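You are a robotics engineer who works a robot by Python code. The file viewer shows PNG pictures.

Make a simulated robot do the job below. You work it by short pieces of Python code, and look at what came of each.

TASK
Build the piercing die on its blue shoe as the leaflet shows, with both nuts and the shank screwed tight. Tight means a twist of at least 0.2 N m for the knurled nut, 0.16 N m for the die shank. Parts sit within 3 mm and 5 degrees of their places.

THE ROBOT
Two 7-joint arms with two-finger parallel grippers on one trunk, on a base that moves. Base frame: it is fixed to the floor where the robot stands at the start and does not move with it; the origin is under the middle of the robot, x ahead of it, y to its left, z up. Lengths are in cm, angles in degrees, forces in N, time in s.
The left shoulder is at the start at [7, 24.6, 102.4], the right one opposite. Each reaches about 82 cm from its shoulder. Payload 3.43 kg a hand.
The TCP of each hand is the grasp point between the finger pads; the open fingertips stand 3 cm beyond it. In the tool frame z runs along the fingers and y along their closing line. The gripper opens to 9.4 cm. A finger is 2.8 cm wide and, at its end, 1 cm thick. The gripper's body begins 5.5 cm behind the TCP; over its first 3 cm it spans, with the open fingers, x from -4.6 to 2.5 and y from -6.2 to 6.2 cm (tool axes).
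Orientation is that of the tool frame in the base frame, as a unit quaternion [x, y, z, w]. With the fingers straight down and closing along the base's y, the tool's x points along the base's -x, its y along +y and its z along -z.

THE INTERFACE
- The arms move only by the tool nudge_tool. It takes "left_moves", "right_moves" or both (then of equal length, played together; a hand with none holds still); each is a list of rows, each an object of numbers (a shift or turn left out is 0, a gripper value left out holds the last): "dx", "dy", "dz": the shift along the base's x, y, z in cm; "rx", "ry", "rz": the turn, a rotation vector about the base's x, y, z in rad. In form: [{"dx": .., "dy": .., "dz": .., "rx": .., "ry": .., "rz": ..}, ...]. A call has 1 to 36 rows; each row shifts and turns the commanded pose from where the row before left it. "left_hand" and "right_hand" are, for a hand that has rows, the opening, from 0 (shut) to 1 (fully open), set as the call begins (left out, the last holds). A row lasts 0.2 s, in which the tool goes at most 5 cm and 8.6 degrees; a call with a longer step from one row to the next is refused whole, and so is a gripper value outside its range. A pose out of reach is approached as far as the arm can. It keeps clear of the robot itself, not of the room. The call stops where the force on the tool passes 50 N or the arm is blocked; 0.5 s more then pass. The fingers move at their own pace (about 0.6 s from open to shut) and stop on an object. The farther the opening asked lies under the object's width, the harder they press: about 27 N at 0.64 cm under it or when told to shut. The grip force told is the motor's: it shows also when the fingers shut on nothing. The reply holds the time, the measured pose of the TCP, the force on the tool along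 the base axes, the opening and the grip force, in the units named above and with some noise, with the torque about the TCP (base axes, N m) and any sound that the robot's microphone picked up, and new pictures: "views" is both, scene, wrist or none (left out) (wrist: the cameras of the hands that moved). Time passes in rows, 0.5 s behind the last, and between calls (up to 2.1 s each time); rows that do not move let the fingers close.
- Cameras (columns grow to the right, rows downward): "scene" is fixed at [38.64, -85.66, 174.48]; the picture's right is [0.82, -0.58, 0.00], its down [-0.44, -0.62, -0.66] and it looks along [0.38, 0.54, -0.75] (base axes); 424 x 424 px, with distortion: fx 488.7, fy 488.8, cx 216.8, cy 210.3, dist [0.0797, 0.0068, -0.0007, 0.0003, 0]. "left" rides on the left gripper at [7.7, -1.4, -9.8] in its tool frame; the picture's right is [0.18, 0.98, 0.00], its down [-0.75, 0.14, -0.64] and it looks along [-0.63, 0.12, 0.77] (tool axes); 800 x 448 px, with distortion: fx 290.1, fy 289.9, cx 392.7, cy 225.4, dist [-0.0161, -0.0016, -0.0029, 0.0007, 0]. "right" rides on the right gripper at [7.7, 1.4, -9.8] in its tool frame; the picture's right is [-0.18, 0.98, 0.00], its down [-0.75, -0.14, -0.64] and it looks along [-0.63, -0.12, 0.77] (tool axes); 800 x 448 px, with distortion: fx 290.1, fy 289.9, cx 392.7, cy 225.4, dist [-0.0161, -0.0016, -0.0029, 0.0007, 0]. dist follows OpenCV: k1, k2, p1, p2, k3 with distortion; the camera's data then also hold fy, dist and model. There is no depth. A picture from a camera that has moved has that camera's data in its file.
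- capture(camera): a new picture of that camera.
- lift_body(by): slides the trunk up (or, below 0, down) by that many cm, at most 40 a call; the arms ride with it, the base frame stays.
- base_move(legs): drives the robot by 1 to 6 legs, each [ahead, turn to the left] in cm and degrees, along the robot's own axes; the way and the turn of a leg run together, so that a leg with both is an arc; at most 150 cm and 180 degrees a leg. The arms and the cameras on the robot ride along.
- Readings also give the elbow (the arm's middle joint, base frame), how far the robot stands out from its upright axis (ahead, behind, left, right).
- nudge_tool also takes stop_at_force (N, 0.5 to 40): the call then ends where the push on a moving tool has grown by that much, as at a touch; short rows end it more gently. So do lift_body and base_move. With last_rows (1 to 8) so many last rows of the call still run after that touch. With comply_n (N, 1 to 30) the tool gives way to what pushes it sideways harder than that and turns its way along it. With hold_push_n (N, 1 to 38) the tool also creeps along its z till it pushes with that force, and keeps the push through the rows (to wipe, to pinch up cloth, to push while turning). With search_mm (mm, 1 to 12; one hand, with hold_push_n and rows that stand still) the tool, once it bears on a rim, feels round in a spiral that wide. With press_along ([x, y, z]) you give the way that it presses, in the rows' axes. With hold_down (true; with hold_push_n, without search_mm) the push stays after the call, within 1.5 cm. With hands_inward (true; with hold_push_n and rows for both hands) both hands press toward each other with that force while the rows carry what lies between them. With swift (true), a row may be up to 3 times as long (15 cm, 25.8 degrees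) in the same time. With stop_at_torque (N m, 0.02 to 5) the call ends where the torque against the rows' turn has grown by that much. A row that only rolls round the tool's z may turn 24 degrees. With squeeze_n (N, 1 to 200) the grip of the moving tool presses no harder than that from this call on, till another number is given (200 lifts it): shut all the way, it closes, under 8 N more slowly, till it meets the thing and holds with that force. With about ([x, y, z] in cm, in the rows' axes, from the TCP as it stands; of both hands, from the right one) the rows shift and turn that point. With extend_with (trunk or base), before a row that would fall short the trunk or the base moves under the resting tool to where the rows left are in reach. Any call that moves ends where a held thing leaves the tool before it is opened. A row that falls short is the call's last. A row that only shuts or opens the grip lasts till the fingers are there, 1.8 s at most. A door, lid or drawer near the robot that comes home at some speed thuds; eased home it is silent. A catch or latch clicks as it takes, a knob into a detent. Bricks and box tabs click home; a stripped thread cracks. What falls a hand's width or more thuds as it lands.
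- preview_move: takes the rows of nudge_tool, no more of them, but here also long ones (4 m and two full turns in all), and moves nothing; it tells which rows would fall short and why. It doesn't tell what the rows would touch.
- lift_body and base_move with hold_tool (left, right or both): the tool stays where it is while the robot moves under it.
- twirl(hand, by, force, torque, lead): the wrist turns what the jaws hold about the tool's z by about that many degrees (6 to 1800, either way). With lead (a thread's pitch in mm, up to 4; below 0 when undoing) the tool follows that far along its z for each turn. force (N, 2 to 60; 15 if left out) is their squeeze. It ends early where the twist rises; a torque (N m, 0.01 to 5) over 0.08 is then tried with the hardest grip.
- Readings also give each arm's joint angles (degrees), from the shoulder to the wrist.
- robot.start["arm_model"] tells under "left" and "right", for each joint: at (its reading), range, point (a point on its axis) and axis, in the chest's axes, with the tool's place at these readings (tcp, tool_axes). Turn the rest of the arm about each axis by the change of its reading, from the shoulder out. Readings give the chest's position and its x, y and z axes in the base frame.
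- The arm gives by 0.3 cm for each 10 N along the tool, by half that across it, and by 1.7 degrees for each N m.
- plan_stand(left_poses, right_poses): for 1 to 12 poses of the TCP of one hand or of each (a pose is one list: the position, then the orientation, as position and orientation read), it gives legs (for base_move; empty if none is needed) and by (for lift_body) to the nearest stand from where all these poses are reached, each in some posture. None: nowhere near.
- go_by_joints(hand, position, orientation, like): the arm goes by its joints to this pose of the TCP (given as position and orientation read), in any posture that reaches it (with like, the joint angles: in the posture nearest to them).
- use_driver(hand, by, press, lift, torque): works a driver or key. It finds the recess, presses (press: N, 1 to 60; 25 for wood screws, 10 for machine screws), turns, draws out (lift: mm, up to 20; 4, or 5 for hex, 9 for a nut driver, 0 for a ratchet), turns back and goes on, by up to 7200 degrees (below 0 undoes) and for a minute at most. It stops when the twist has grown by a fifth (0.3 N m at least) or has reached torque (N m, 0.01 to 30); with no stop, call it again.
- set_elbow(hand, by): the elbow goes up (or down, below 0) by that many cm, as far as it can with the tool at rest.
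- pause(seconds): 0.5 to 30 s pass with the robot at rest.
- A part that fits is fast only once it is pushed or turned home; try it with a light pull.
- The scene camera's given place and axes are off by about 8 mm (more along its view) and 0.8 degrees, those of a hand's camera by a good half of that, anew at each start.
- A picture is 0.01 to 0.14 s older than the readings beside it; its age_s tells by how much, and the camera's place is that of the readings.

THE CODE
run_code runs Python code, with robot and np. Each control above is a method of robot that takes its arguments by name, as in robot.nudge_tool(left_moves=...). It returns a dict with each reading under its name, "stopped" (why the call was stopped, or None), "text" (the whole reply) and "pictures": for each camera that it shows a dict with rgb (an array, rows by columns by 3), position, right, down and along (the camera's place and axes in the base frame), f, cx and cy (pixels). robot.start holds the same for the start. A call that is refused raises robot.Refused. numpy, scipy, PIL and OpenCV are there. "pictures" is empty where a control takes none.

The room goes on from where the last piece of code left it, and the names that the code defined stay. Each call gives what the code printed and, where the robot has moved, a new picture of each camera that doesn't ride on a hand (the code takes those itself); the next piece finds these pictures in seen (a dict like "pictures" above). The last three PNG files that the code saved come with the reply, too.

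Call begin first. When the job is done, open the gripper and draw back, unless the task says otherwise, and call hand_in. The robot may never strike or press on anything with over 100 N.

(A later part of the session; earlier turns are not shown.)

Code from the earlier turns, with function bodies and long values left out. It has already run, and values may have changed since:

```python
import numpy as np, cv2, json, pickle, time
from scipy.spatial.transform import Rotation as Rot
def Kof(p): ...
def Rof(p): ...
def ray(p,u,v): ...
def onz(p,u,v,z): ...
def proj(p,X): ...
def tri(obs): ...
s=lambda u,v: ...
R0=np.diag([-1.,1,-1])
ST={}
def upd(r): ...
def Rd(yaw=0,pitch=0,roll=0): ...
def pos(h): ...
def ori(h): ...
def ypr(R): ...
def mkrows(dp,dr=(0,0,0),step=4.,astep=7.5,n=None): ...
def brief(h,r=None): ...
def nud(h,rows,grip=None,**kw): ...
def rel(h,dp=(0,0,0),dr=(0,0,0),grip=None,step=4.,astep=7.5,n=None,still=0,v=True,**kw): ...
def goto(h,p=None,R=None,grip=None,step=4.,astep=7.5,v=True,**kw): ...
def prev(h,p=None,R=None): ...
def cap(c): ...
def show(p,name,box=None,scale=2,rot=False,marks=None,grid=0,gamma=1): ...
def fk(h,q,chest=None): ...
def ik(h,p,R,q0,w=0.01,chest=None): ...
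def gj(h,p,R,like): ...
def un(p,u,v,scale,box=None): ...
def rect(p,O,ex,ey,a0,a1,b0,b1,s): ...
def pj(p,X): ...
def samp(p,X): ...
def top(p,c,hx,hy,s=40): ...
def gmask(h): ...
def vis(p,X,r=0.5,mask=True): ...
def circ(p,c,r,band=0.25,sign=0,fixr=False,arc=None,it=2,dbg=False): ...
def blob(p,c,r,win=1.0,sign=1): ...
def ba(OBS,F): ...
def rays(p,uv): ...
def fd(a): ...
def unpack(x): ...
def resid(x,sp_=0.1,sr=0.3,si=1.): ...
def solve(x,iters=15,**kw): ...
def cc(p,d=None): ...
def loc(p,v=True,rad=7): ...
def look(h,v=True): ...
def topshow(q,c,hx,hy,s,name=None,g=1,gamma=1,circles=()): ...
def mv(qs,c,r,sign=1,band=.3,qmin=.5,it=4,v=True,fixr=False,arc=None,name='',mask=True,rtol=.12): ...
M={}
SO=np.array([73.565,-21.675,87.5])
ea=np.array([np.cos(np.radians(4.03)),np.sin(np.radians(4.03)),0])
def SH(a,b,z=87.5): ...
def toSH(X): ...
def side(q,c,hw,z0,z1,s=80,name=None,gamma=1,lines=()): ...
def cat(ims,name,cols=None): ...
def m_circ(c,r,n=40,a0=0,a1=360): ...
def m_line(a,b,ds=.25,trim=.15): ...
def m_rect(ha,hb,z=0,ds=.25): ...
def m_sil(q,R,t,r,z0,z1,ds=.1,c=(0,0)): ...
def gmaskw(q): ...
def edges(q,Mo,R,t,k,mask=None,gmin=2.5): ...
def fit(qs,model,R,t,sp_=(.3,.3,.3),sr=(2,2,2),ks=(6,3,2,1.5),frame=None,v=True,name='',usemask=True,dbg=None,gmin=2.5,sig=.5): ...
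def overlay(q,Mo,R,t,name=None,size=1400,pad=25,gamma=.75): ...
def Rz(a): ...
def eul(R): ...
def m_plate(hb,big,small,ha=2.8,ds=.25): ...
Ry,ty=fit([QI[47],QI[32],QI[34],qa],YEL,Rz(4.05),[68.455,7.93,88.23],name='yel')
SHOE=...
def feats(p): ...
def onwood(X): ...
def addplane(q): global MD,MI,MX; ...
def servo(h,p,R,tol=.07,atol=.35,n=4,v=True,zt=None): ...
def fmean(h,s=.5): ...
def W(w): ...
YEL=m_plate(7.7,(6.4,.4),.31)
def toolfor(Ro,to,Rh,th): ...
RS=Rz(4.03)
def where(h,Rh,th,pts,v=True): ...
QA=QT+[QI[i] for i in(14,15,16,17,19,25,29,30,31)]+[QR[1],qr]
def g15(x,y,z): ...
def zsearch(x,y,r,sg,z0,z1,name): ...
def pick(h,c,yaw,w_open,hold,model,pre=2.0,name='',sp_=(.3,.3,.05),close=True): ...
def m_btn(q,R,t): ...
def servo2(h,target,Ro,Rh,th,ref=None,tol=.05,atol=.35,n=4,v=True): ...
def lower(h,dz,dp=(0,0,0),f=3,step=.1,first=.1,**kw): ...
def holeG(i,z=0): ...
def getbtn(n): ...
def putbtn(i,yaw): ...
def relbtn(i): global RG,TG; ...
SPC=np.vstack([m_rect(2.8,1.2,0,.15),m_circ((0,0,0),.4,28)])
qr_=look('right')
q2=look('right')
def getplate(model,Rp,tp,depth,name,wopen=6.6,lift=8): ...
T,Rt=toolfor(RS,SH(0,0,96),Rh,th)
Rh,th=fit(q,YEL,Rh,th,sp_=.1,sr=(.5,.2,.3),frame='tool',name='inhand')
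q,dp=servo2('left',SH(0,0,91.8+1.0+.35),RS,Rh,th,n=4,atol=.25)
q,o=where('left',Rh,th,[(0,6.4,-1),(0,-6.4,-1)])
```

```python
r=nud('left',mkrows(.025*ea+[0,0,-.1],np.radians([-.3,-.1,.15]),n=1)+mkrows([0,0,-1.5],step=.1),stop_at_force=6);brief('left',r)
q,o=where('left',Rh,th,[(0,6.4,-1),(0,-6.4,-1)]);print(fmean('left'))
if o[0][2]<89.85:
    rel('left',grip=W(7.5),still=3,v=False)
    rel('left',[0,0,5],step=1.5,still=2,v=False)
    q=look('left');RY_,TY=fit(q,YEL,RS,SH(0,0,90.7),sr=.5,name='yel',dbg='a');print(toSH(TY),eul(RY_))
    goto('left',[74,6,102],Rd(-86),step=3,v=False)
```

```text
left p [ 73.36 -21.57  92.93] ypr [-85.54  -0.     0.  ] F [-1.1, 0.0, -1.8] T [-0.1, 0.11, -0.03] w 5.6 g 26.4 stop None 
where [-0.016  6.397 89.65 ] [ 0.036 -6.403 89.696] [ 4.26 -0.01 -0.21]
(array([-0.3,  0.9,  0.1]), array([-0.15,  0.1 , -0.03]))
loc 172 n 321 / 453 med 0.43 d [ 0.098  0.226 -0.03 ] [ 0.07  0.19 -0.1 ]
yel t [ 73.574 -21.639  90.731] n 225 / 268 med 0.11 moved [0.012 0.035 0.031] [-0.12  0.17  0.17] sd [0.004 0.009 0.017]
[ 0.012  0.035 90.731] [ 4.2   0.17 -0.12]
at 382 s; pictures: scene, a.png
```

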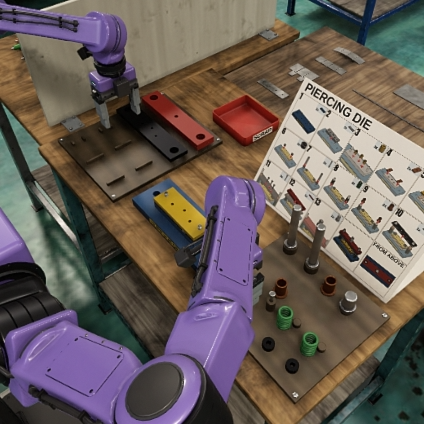

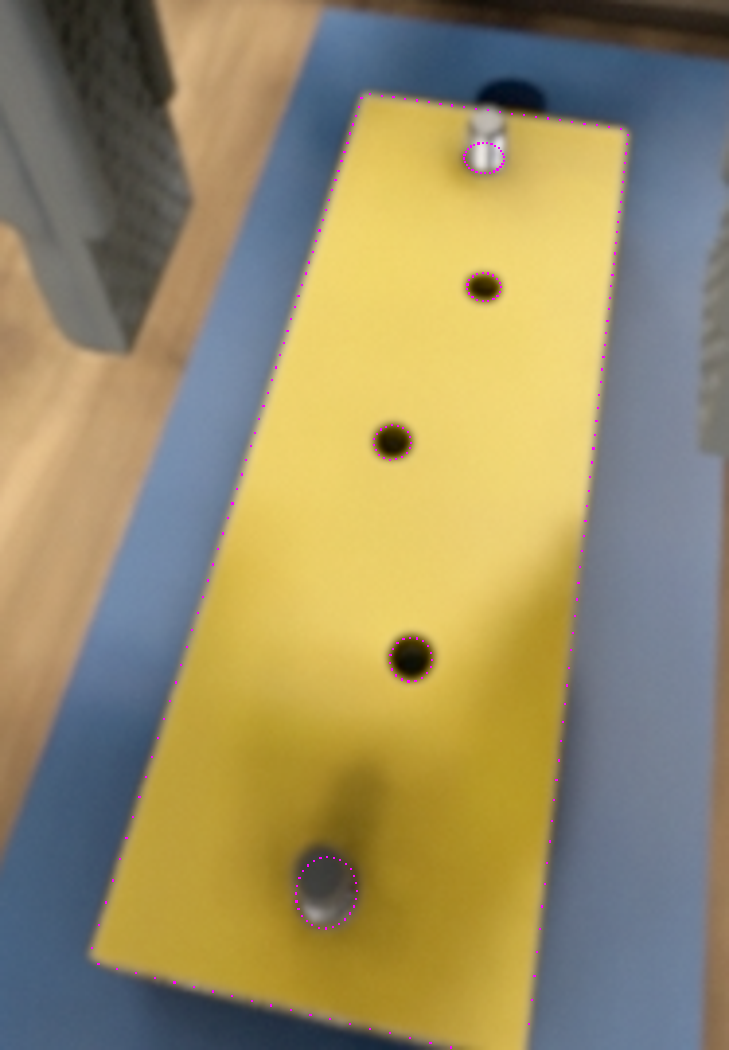

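```python
NUT=np.vstack([m_circ((0,0,0),1.2,60),m_circ((0,0,0),.47,30)])
print(mv(QA,M['n1i'][0],1.2,sign=0,band=.15,qmin=.3,name='outer'))
def getround(c,model,wopen,hold,name,pre=2.0,yaw=4,zup=99,gm=2.5):
    c=np.array(c,float)
    goto('right',[c[0],c[1],max(zup,c[2]+3+pre)],Rd(yaw),step=3,v=False)
    q,t_,off=pick('right',c,yaw,wopen,hold,model,pre=pre,name=name,sp_=(.3,.3,.03))
    if np.linalg.norm(off[:2])>.2 or ST['stopped']: raise Exception('off centre')
    rel('right',grip=0,still=5)
    q=look('right',False);Rh,th=fit(q,model,q['Rt'].T@Rz(yaw),[off[0],0.02,off[2]],sp_=(.1,.02,.02),sr=.01,frame='tool',name='gripped')
    return Rh,th
Rh,th=getround(M['n1i'][0],NUT,3.8,1.95,'n1')
rel('right',[0,0,9],step=1.5,still=2)
q=look('right',False);Rh,th=fit(q,NUT,Rh,th,sp_=(.1,.02,.02),sr=.01,frame='tool',name='inhand');print(eul(Rh))
overlay(q,NUT,q['Rt']@Rh,q['T']+q['Rt']@th,'a',pad=40,gamma=.55)
```

```text
outer [ 70.557 -56.685  87.508] r 1.219 n 10 e 0.018 0.04
(array([ 70.557, -56.685,  87.508]), 1.2189534656394319)
n1 t [ 70.575 -56.692  87.546] n 66 / 90 med 0.33 moved [ 0.017 -0.032 -0.001] [0. 0. 0.] sd [0.017 0.009 0.028]
right p [ 70.58 -56.7   89.61] ypr [4.01 0.24 0.22] F [-0.8, -0.4, -0.3] T [-0.01, -0.02, 0.01] w 3.79 g 0.1 stop None 
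n1 t [ 70.572 -56.7    87.544] n 50 / 89 med 0.51 moved [-0.003 -0.008 -0.001] [0. 0. 0.] sd [0.018 0.009 0.028]
in tool [ 0.079 -0.059  2.054]
right p [ 70.56 -56.68  89.57] ypr [4.01 0.24 0.22] F [-0.5, 0.9, 0.2] T [-0.03, 0.02, 0.01] w 2.29 g 27.0 stop None 
gripped t [0.019 0.016 2.051] n 39 / 61 med 0.37 moved [ 0.06  -0.004  0.004] [ 0. -0. -0.] sd [0.015 0.01  0.019]
right p [ 70.49 -56.72  98.46] ypr [4.01 0.24 0.34] F [0.2, -0.8, -0.6] T [-0.03, 0.0, -0.01] w 2.29 g 27.4 stop None 
inhand t [0.034 0.003 2.051] n 35 / 61 med 0.45 moved [-0.014 -0.013 -0.001] [ 0.  0. -0.] sd [0.014 0.009 0.019]
[179.99  -0.27 179.71]
at 389 s; pictures: scene, a.png
```

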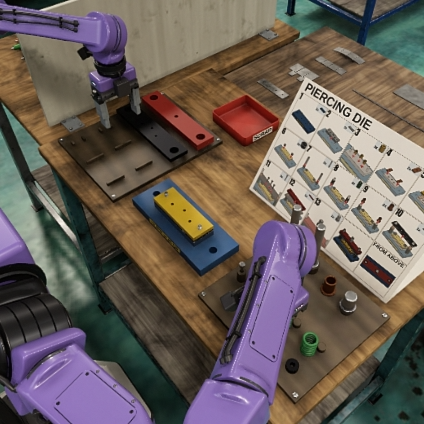

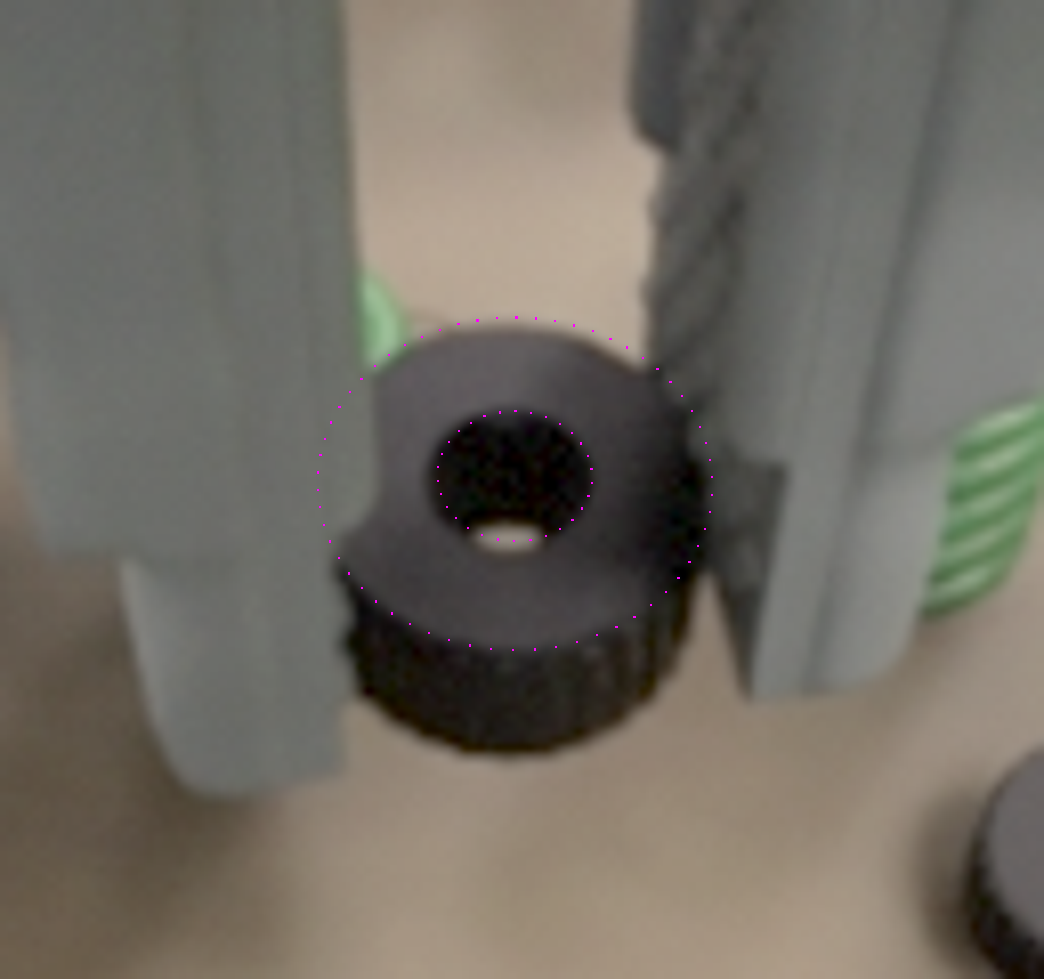

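```python
NUT=np.vstack([m_circ((0,0,0),1.18,60),m_circ((0,0,0),.5,30)])
Rh,th=fit(q,NUT,Rh,th,sp_=(.1,.02,.02),sr=.01,frame='tool',name='inhand');Rh=Rd(0).T
TOPZ=91
goto('right',SH(0,-6.4,99),Rd(94),step=3,v=False)
goto('right',SH(0,-6.4,96.2),Rd(94),step=2,still=2,v=False)
q,dp=servo2('right',SH(0,-6.4,91.8+1.35+.25),Rz(94),Rh,th,ref=(SHOE,RS,SO),n=4,atol=.35)
r=lower('right',1.2,dp,f=3.5,step=.07)
q,o=where('right',Rh,th,[(0,0,0)]);print(fmean('right'));print(r['text'][-500:])
overlay(q,NUT,q['Rt']@Rh,q['T']+q['Rt']@th,'a',pad=60,gamma=.55)
```

```text
inhand t [0.042 0.033 2.056] n 60 / 60 med 0.16 moved [-0.009  0.029 -0.005] [ 0.  0. -0.] sd [0.013 0.007 0.019]
servo 1 err [-0.033 -0.017 -0.01 ] [ 0.19  0.19 -0.14] bias [-0.008  0.022 -0.03 ]
right p [ 74.06 -28.09  94.57] ypr [94.13 -0.25 -0.23] F [-0.2, 0.1, -0.5] T [-0.02, 0.03, 0.0] w 2.3 g 27.1 stop stopped in row 15 (right hand): the force on the tool changed by as much as was asked; the commanded pose now lies on the row's line, as far along as the tool got 
where [ 0.023 -6.405 92.579] [94.13  0.25 -0.11]
(array([ 0. , -0.4,  0.9]), array([ 0.02,  0.02, -0.01]))
0.03, -56.72, 124.57]
right joints allow a turn about the tool's z of: [230.0, -210.0]
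trunk travel left (down, up): [-72.3, 11.7]
robot x, y, heading: [26.8, -22.03, 3.7]
stands out: [54.6, 27.2, 54.5, 43.9]
chest position: [26.44, -22.19, 114.25]
chest axes: [[0.998, 0.0639, -0.0001], [-0.0639, 0.998, -0.0001], [0.0001, 0.0001, 1.0]]
stopped in row 15 (right hand): the force on the tool changed by as much as was asked; the commanded pose now lies on the row's line, as far along as the tool got
at 398 s; pictures: scene, a.png
```

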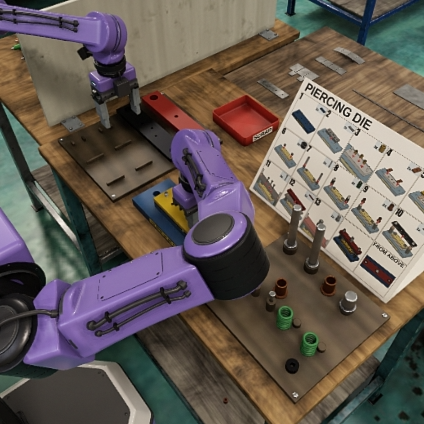

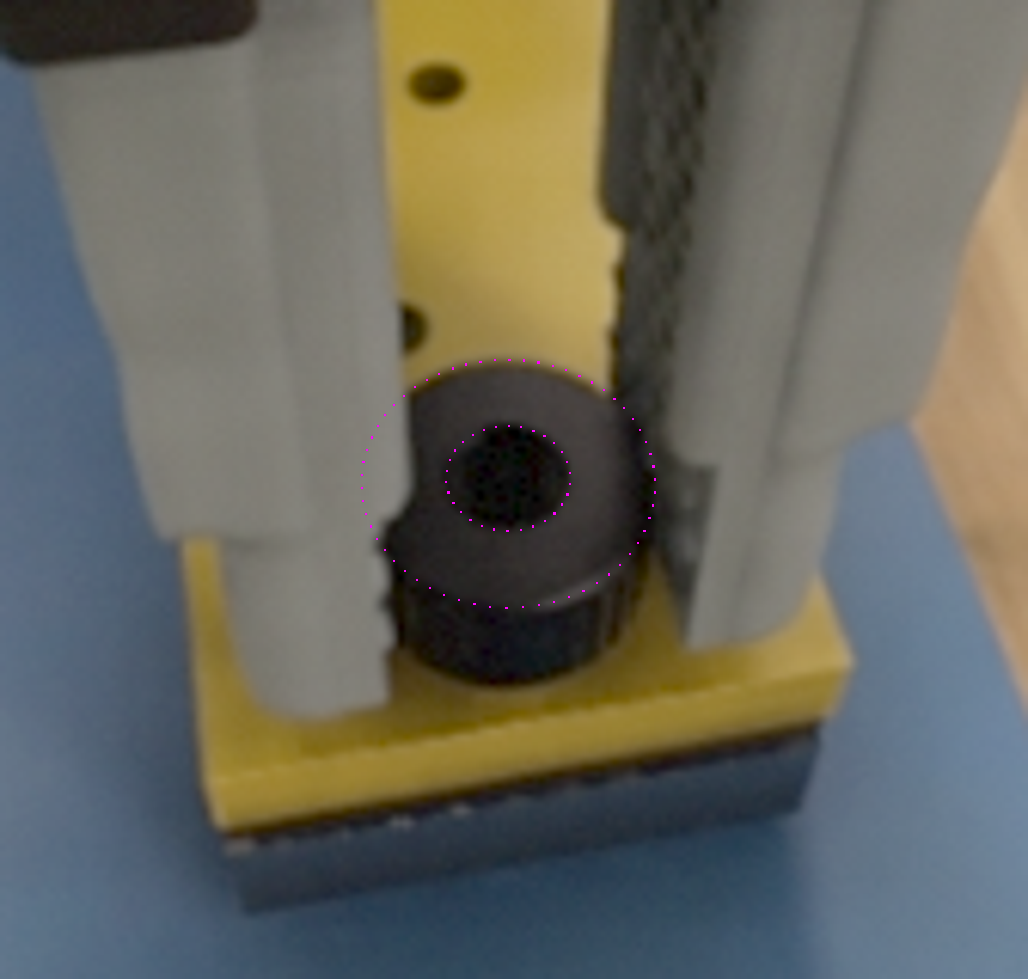

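```python
r=nud('right',[{'dx':0}]*2+mkrows([0,0,0],[0,0,np.radians(-170)],astep=8),hold_push_n=4,stop_at_torque=.15);brief('right',r);print(r['text'][-700:])
q,o=where('right',Rh,th,[(0,0,0)]);print(fmean('right'))
```

```text
right p [ 74.   -28.16  94.47] ypr [-76.03  -0.25  -0.05] F [0.3, -0.5, 3.9] T [-0.02, 0.02, 0.04] w 2.18 g 27.3 stop None 
.9, 62.6, 105.2, -41.3, -102.4, -12.7]
left_elbow: [46.89, 26.14, 122.98]
right_position: [74.0, -28.16, 94.47]
right_orientation: [0.616, 0.788, 0.001, -0.002]
right_contact_force: [0.3, -0.5, 3.9]
right_wrist_torque: [-0.02, 0.02, 0.04]
right_width: 2.18
right_finger_force: 27.3
right_joint angles: [143.9, -1.8, 24.2, 104.4, -5.2, -50.1, 127.4]
right_elbow: [54.19, -42.64, 135.79]
right joints allow a turn about the tool's z of: [60.0, -360.0]
trunk travel left (down, up): [-72.3, 11.7]
robot x, y, heading: [26.8, -22.03, 3.7]
stands out: [54.6, 27.2, 54.5, 30.9]
chest position: [26.41, -22.17, 114.26]
chest axes: [[0.998, 0.0639, 0.0002], [-0.0639, 0.998, -0.0003], [-0.0003, 0.0003, 1.0]]
where [-0.021 -6.331 92.449] [-75.98   0.23  -0.17]
(array([-0.7,  0.3,  3.3]), array([-0.04,  0.02,  0.  ]))
at 404 s; pictures: scene
```

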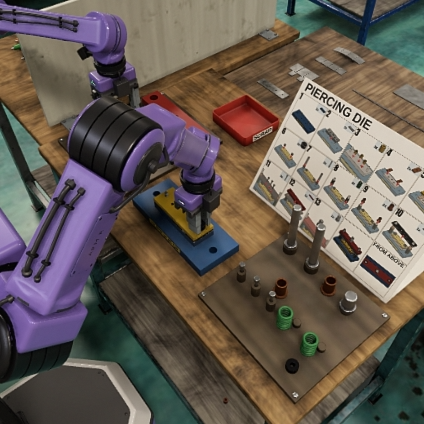

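```python
r=rel('right',[0,0,.3],step=.05,still=2,stop_at_force=8)
print(fmean('right'))
q,o=where('right',Rh,th,[(0,0,0)])
R_,t_=fit(q,NUT,Rh,th,sp_=(.1,.05,.02),sr=.01,frame='tool',name='inhand')
overlay(q,NUT,q['Rt']@Rh,q['T']+q['Rt']@th,'a',pad=60,gamma=.55)
```

```text
right p [ 74.   -28.16  94.47] ypr [-75.87  -0.34  -0.12] F [-1.7, -0.3, -2.5] T [-0.02, -0.02, -0.03] w 2.18 g 26.3 stop None 
(array([-0.9, -1.1, -2.6]), array([-0.06, -0.02,  0.03]))
where [-0.025 -6.338 92.454] [-75.98   0.25  -0.2 ]
inhand t [-0.063  0.04   2.052] n 42 / 51 med 0.15 moved [0.106 0.007 0.004] [-0. -0.  0.] sd [0.015 0.009 0.019]
at 406 s; pictures: scene, a.png
```

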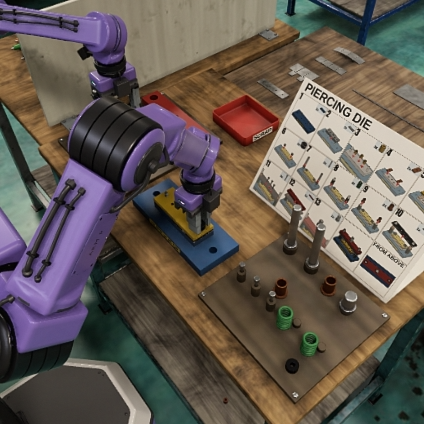

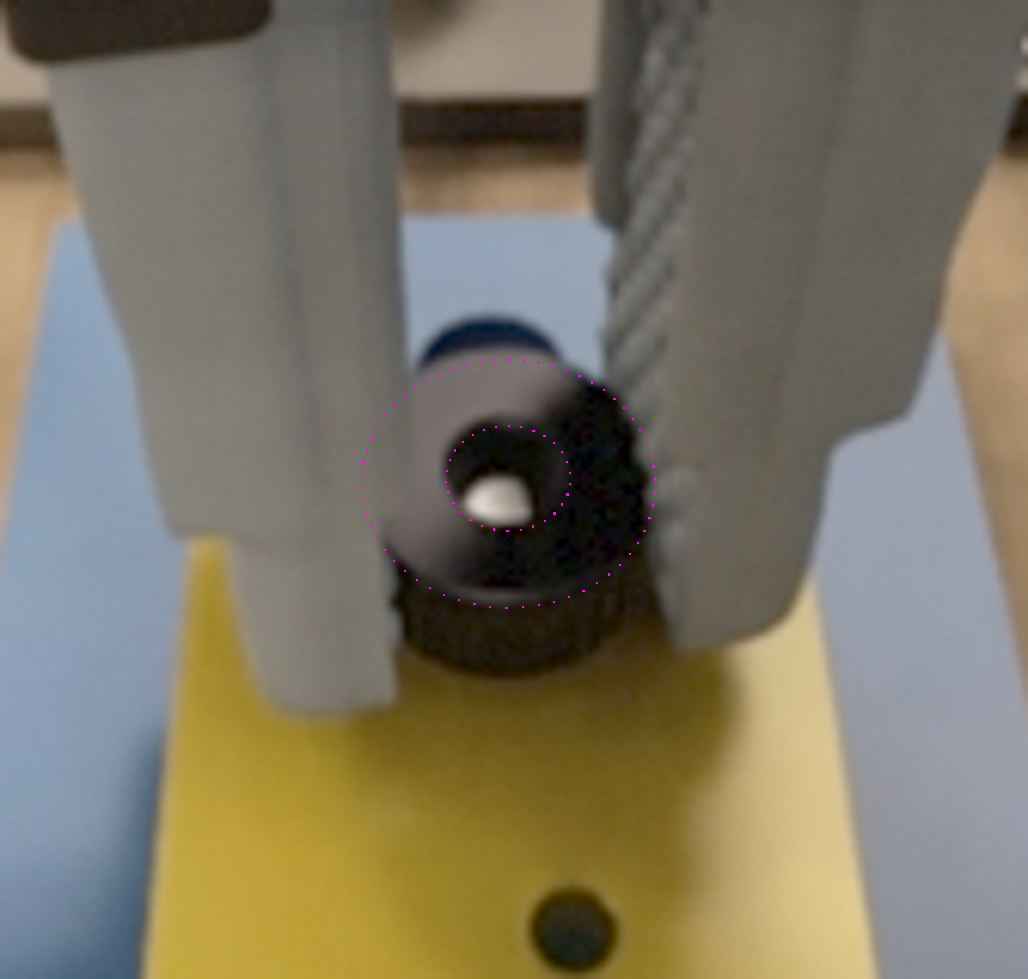

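```python
rel('right',[0,0,-.1],grip=W(3.4),still=3,v=False)
rel('right',[0,0,0],[0,0,np.radians(150)],astep=15,still=2,v=False)
q=servo('right',SH(0,-6.4,92.45+2.0),Rd(74),tol=.05,n=3)
r=upd(robot.twirl(hand='right',by=720,force=15,torque=.3,lead=1.25));print(r['text'])
q=look('right');R_,t_=fit(q,NUT,np.eye(3),SH(0,-6.4,92.2),sp_=(.02,.02,.3),sr=.01,name='nut');overlay(q,NUT,R_,t_,'a',pad=60,gamma=.55)
```

```text
servo right 0 err [-0.009 -0.015 -0.086] [ 0.22 -0.04  0.19] T [ 74.023 -28.044  94.536]
time: 451.7
left_position: [73.81, 6.05, 101.96]
left_orientation: [0.682, 0.731, 0.001, 0.0]
left_contact_force: [-0.5, 0.9, 0.7]
left_mean force: [0.06, -0.05, 0.1]
left_wrist_torque: [0.0, 0.01, 0.03]
left_width: 7.51
left_finger_force: 0.0
left_joint angles: [121.7, 54.9, 62.6, 105.2, -41.4, -102.4, -12.7]
left_elbow: [46.89, 26.14, 122.98]
right_position: [74.09, -28.04, 94.03]
right_orientation: [0.794, 0.608, -0.003, 0.002]
right_contact_force: [-0.1, 0.2, 0.2]
right_mean force: [-0.5, -0.09, 0.16]
right_wrist_torque: [0.0, 0.02, 0.0]
right_width: 3.67
right_finger_force: 0.0
right_joint angles: [148.5, -16.0, 15.3, 104.3, 20.1, -48.3, 137.2]
right_elbow: [50.96, -36.44, 136.35]
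trunk travel left (down, up): [-72.3, 11.7]
robot x, y, heading: [26.8, -22.03, 3.7]
stands out: [54.6, 27.2, 54.5, 31.3]
chest position: [26.46, -22.02, 114.33]
chest axes: [[0.998, 0.0639, 0.0], [-0.0639, 0.998, -0.0005], [0.0, 0.0005, 1.0]]
fingers rolled: 720.0
strokes: 5
loc 183 n 10 / 89 med 1.65 d [-0.042  0.12  -0.064] [ 0.03  0.02 -0.02]
nut t [ 74.011 -28.059  92.378] n 60 / 89 med 0.26 moved [-0.004  0.     0.178] [ 0.  0. -0.] sd [0.01  0.017 0.027]
at 452 s; pictures: scene, a.png
```

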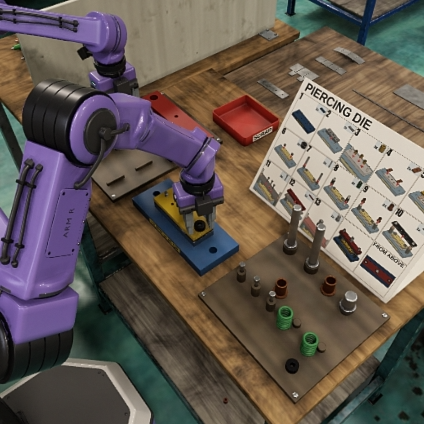

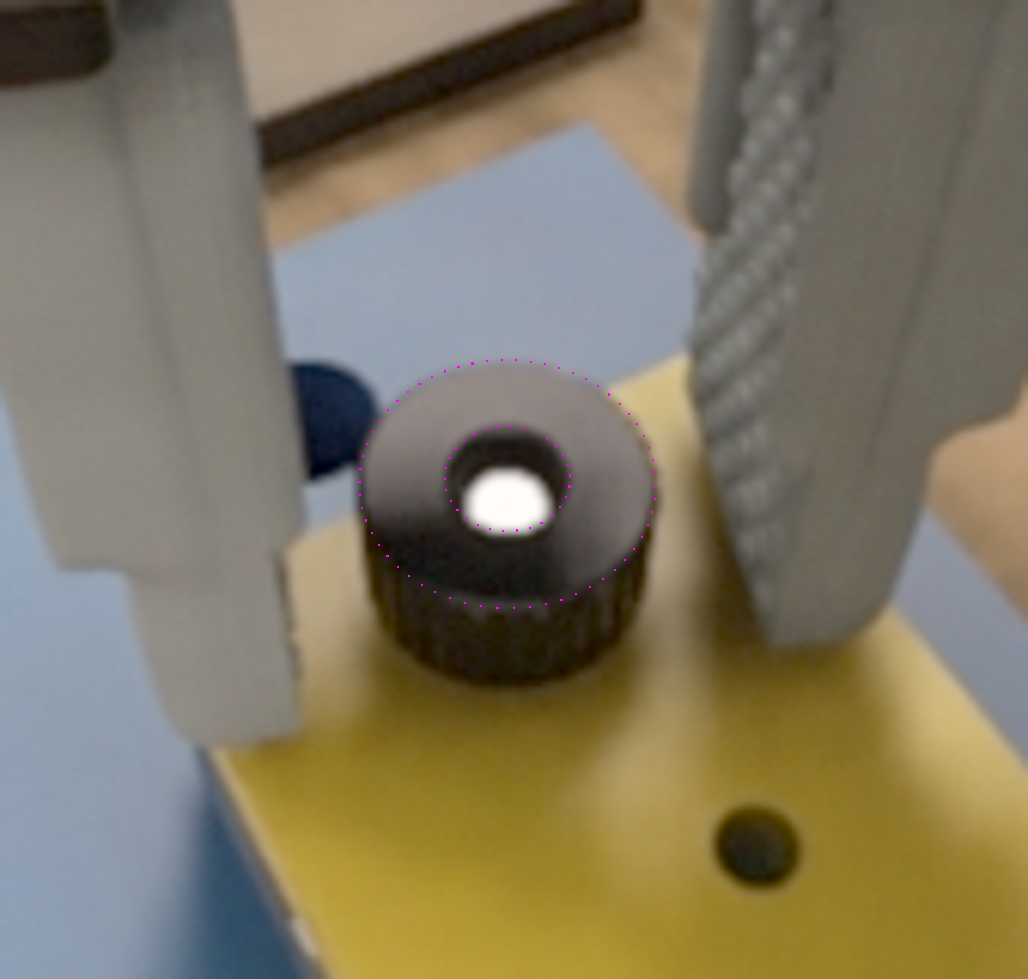

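```python
print(cc(q['raw'])['T'],q['T'],pos('right'),q['raw']['age_s'])
upd(robot.pause(seconds=1));p=cap('right');q=loc(p,rad=12);print(cc(p)['T'],q['T'],pos('right'))
R_,t_=fit(q,NUT,np.eye(3),SH(0,-6.4,92.2),sp_=(.02,.02,.3),sr=.01,name='nut')
R_,t_=fit(q,SHOE,RS,SO,sp_=.3,sr=(.02,.02,1),name='shoe');print(t_-SO,eul(R_))
overlay(q,np.vstack([SHOE,YEL+[0,0,3.2,0,0,0]]),RS,SO,'a')
```

```text
[ 73.971 -28.209  94.244] [ 73.929 -28.089  94.179] [ 74.09 -28.04  94.03] 0.025
loc 184 n 23 / 89 med 1.31 d [-0.044  0.152 -0.064] [0.04 0.02 0.03]
[ 73.978 -28.237  94.232] [ 73.934 -28.085  94.169] [ 74.09 -28.07  94.01]
nut t [ 74.    -28.054  92.343] n 64 / 87 med 0.23 moved [-0.015  0.005  0.143] [0. 0. 0.] sd [0.01  0.017 0.027]
shoe t [ 73.529 -21.741  87.471] n 114 / 117 med 0.09 moved [-0.041 -0.063 -0.029] [-0.   -0.    0.09] sd [0.007 0.014 0.014]
[-0.036 -0.066 -0.029] [ 4.12 -0.   -0.  ]
at 453 s; pictures: scene, a.png
```

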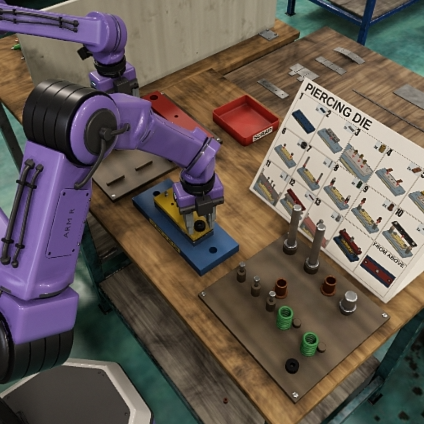

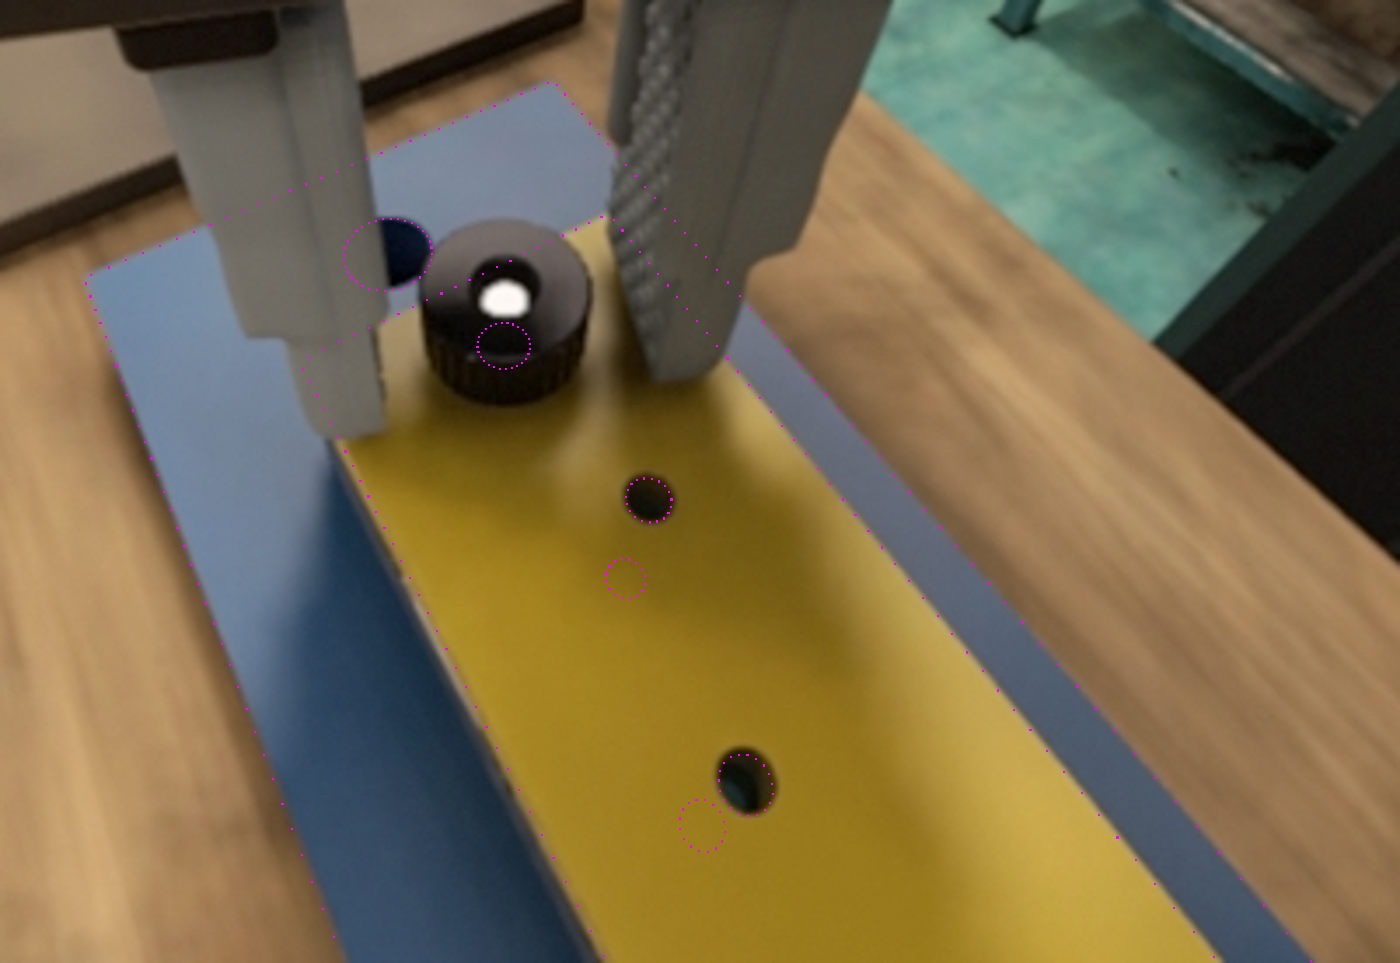

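```python
def tail(r): print('\n'.join(l for l in r['text'].split('\n') if not l.startswith(('left','chest','trunk','robot x','stands')) ))
r=upd(robot.twirl(hand='right',by=900,force=15,torque=.3,lead=1.25));tail(r)
q=look('right');R_,t_=fit(q,NUT,np.eye(3),SH(0,-6.4,92.1),sp_=(.02,.02,.3),sr=.01,name='nut');overlay(q,NUT,R_,t_,'a',pad=60,gamma=.55)
```

```text
time: 515.7
right_position: [73.93, -28.01, 93.78]
right_orientation: [0.672, 0.74, 0.002, -0.005]
right_contact_force: [0.3, -0.4, 0.4]
right_mean force: [-0.05, 0.29, 0.35]
right_wrist_torque: [0.0, 0.02, -0.04]
right_width: 3.53
right_finger_force: 0.1
right_joint angles: [148.1, -15.8, 15.3, 104.6, 20.4, -47.2, 115.7]
right_elbow: [51.47, -36.61, 136.26]
fingers rolled: 880.0
strokes: 6
loc 185 n 118 / 213 med 0.61 d [-0.053  0.158 -0.02 ] [0.02 0.08 0.04]
nut t [ 74.018 -28.058  92.099] n 68 / 89 med 0.19 moved [ 0.003  0.001 -0.001] [-0.  0.  0.] sd [0.006 0.018 0.026]
at 516 s; pictures: scene, a.png
```

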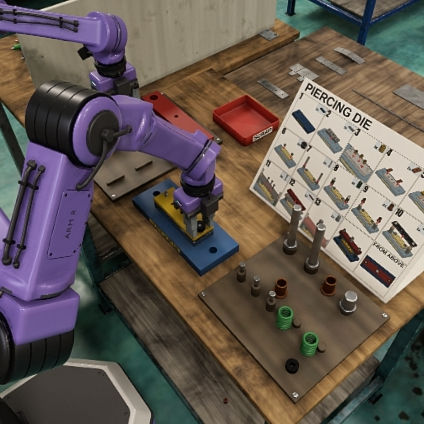

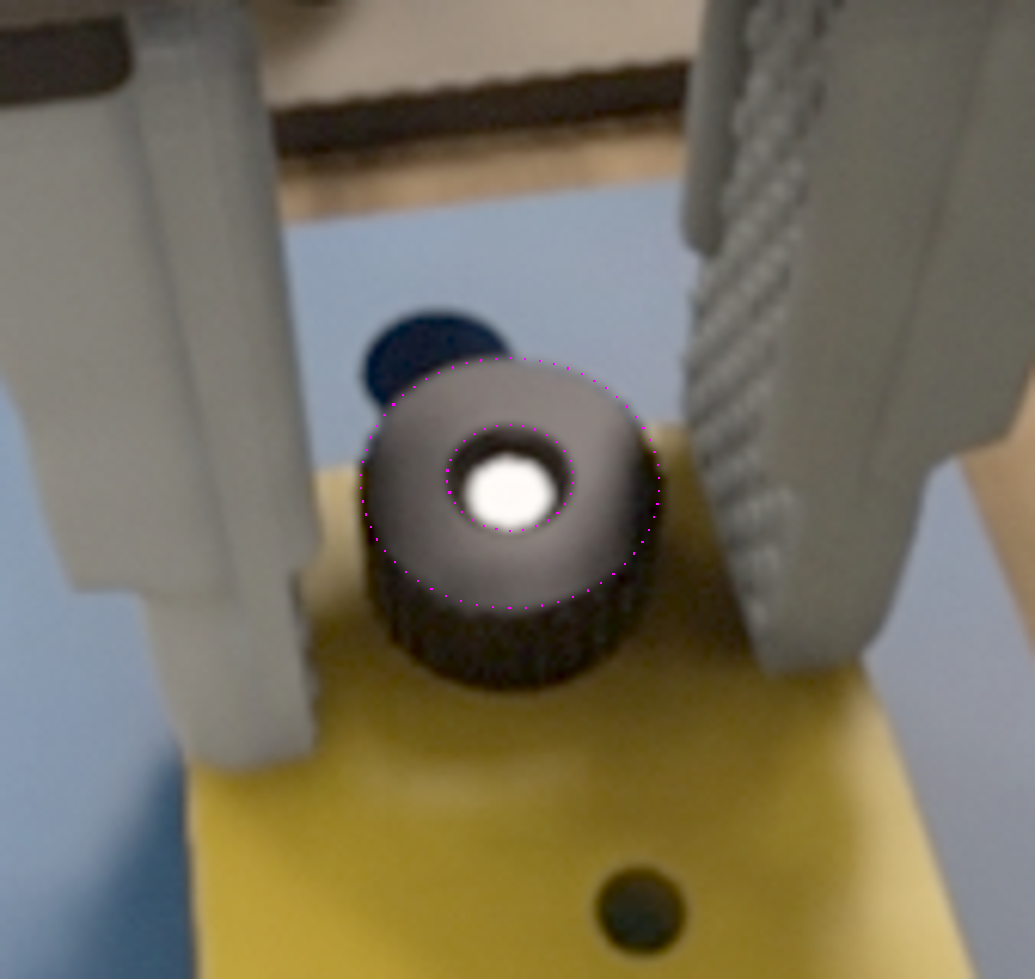

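```python
print(r['stopped'],[k for k in r if not k.startswith(('left','right'))])
q=servo('right',SH(0,-6.4,92.1+2.0),Rd(-60),tol=.06,n=2)
r=upd(robot.twirl(hand='right',by=450,force=15,torque=.3,lead=1.25));tail(r);print(r['stopped'])
q=look('right');R_,t_=fit(q,NUT,np.eye(3),SH(0,-6.4,92.0),sp_=(.02,.02,.3),sr=.01,name='nut');overlay(q,NUT,R_,t_,'a',pad=60,gamma=.55)
```

```text
None ['stopped', 'text', 'time', 'trunk travel left (down, up)', 'robot x, y, heading', 'stands out', 'chest position', 'chest axes', 'fingers rolled', 'strokes', 'pictures']
servo right 2 err [-0.058  0.016  0.067] [ 0.06  0.03 -0.05] T [ 74.073 -28.075  94.033]
time: 556.6
right_position: [74.12, -27.99, 93.88]
right_orientation: [-0.275, 0.962, -0.005, -0.001]
right_contact_force: [0.4, -1.0, 0.9]
right_mean force: [-0.13, 0.04, -0.47]
right_wrist_torque: [-0.03, -0.02, -0.02]
right_width: 3.63
right_finger_force: 0.0
right_joint angles: [142.4, -1.2, 25.2, 104.1, -8.8, -50.1, 22.4]
right_elbow: [54.9, -43.12, 135.28]
fingers rolled: 450.0
strokes: 4
None
loc 189 n 38 / 77 med 0.71 d [-0.137 -0.013 -0.031] [ 0.03  0.01 -0.1 ]
nut t [ 74.008 -28.043  92.051] n 42 / 84 med 0.61 moved [-0.007  0.017  0.051] [ 0.  0. -0.] sd [0.019 0.01  0.028]
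at 557 s; pictures: scene, a.png
```

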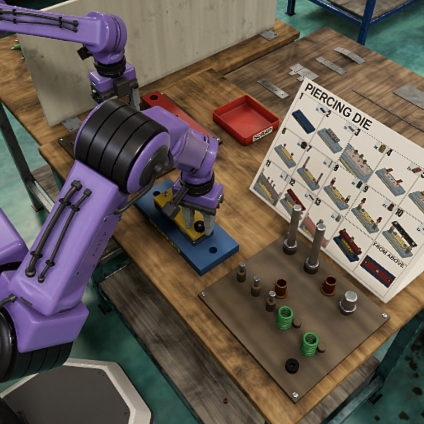

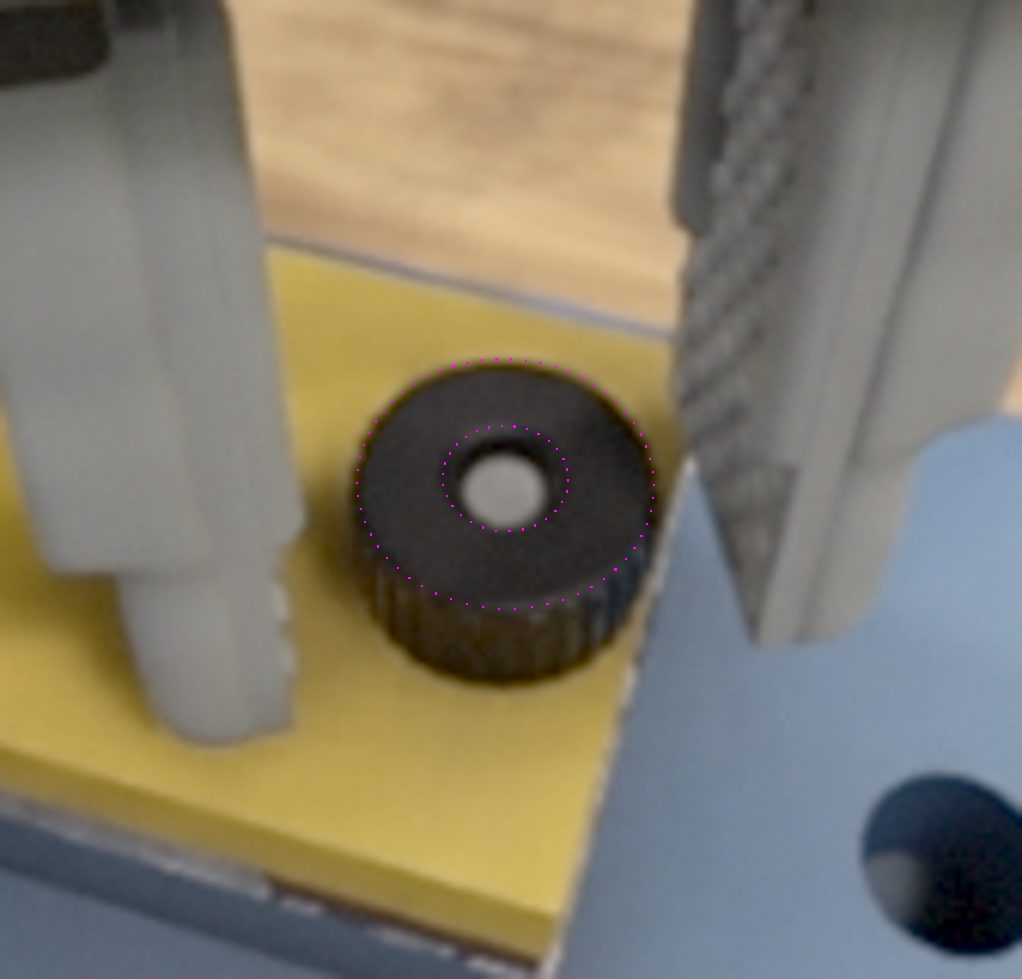

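```python
q=servo('right',SH(0,-6.4,92.0+2.0),Rd(110),tol=.06,n=3) if False else None
rel('right',[0,0,.1],[0,0,np.radians(80)],astep=15,still=2,v=False)
q=servo('right',SH(0,-6.4,92.0+2.0),Rd(110),tol=.06,n=3)
rel('right',grip=0,still=5,squeeze_n=200)
def tq(h='right',n=3):
    return np.mean([fmean(h)[1] for i in range(n)],0).round(3)
print(tq())
for i in range(8):
    r=nud('right',mkrows([0,0,-.008],[0,0,np.radians(-22)],astep=4),stop_at_torque=.22)
    t_=tq();print(i,ypr(ori('right'))[0].round(1),t_,ST['right_contact_force'],ST['right_width'],r['stopped'])
    if r['stopped'] or abs(t_[2])>.15:break
```

```text
servo right 1 err [ 0.017  0.043 -0.033] [-0.26  0.09  0.15] T [ 73.998 -28.102  94.033]
right p [ 74.03 -28.22  94.01] ypr [109.79   0.13  -0.19] F [1.9, 1.8, 0.4] T [0.02, -0.06, -0.03] w 2.16 g 27.6 stop None 
[ 0.05  -0.037  0.   ]
0 107.7 [-0.003  0.02  -0.123] [0.1, -0.6, 0.3] 2.16 stopped in row 3 (right hand): the torque grew by the amount asked; the commanded pose is now the measured one
at 565 s; pictures: scene
```

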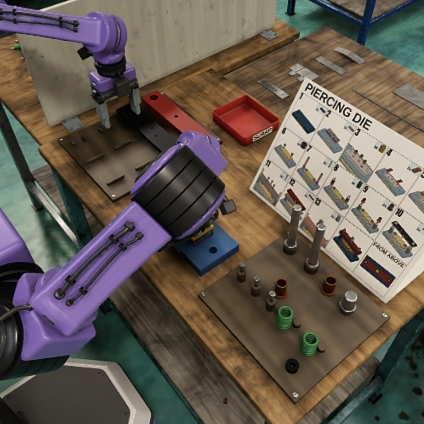

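```python
def tighten(h,goal,step=2.,n=25,dz=0):
    log=[]
    for i in range(n):
        r=nud(h,mkrows([0,0,dz],[0,0,np.radians(-step)],n=2));t0_=r[h+'_wrist_torque'][2]
        t_=tq(h,2);log.append(t_[2]);print(i,ypr(ori(h))[0].round(1),t0_,t_,ST[h+'_contact_force'],ST[h+'_width'],r['stopped'] or '',[l for l in r['text'].split('\n') if 'sound' in l or 'heard' in l] or '')
        if abs(t_[2])>=goal or r['stopped']:break
    return log
log=tighten('right',.3,n=15)
```

```text
0 106.1 0.27 [-0.02   0.01   0.165] [-0.2, -0.2, 0.5] 2.16  
1 104.1 0.28 [-0.005  0.005  0.17 ] [-0.7, -0.4, 0.2] 2.16  
2 102.0 0.31 [ 0.    -0.005  0.17 ] [-1.1, -0.1, 0.3] 2.16  
3 100.0 0.3 [-0.015  0.055  0.17 ] [-1.1, -0.1, 0.2] 2.16  
4 98.0 0.29 [-0.02  0.02  0.17] [-0.7, -0.5, 0.3] 2.16  
5 96.2 0.33 [0.01  0.015 0.155] [-0.7, 0.1, -0.7] 2.16  
6 94.3 0.31 [-0.025  0.005  0.16 ] [-0.2, -0.5, 0.3] 2.17  
7 92.1 0.28 [0.005 0.045 0.175] [0.9, 2.5, 0.3] 2.17  
8 90.2 0.28 [ 0.02  -0.025  0.165] [-0.4, -0.9, 0.7] 2.17  
9 88.2 0.34 [0.    0.035 0.145] [-0.9, -0.5, 0.7] 2.17  
10 86.4 0.32 [-0.01   0.035  0.185] [0.4, -0.5, -0.3] 2.17  
11 84.3 0.31 [-0.01  -0.035  0.195] [0.1, -0.1, 0.5] 2.17  
12 82.3 0.37 [-0.005  0.04   0.195] [0.0, -0.1, -0.2] 2.17  
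13 80.1 0.34 [-0.05  0.01  0.2 ] [-0.5, -0.2, -0.3] 2.17  
14 78.2 0.37 [-0.005  0.045  0.19 ] [0.6, 0.0, 0.8] 2.17
at 590 s; pictures: scene
```

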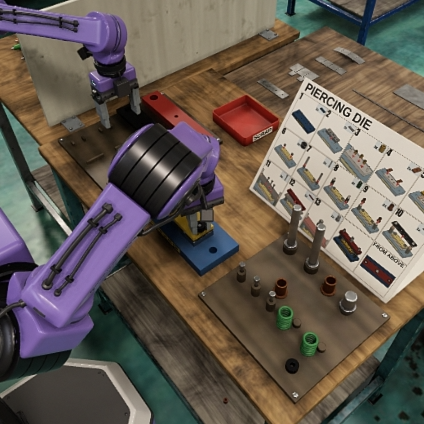

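```python
log=tighten('right',.245,step=3,n=12)
```

```text
0 75.2 0.38 [-0.005  0.03   0.165] [-0.6, -0.4, 0.5] 2.17  
1 72.2 0.27 [-0.02  -0.005  0.16 ] [-1.5, 0.5, -1.2] 2.17  
2 69.2 0.38 [0.    0.02  0.215] [-1.9, 0.4, 0.7] 2.17  
3 66.2 0.39 [0.005 0.015 0.245] [-0.9, 0.5, 0.0] 2.17
at 598 s; pictures: scene
```

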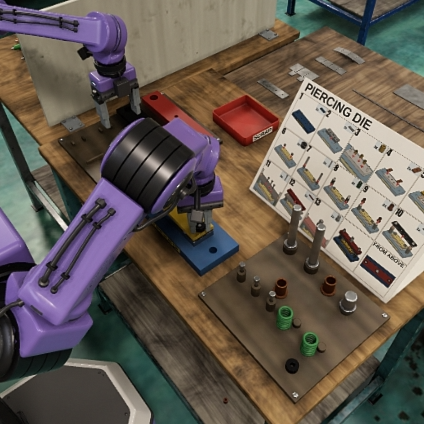

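```python
rel('right',grip=W(4),still=3,v=False)
rel('right',[0,0,5],step=1.5,v=False)
goto('right',[68,-30,98],Rd(4,15),grip=1,step=3,v=False)
goto('right',[66,-28.5,94.5],Rd(4,35),step=2,still=3)
q=look('right');QN=[q]
cat([side(q,SH(0,-6.4),3,87,93,150,gamma=.6)],'a');show(q,'b',rot=True,scale=3,box=(150,0,650,280))
R_,t_=fit(q,NUT,np.eye(3),SH(0,-6.4,92.0),sp_=(.02,.02,.3),sr=.01,name='nut')
goto('right',[68,-34,99],Rd(4,0),step=3,v=False)
```

```text
right p [ 65.96 -28.35  94.57] ypr [ 4.52 34.94 -0.22] F [-0.4, 0.4, -0.7] T [0.01, -0.02, 0.0] w 9.38 g 0.0 stop None 
loc 192 n 18 / 35 med 0.62 d [ 0.006 -0.066  0.045] [ 0.01 -0.04 -0.05]
nut t [ 74.016 -28.046  91.999] n 63 / 90 med 0.35 moved [ 0.001  0.013 -0.001] [ 0.  0. -0.] sd [0.02  0.012 0.01 ]
at 607 s; pictures: scene, a.png, b.png
```

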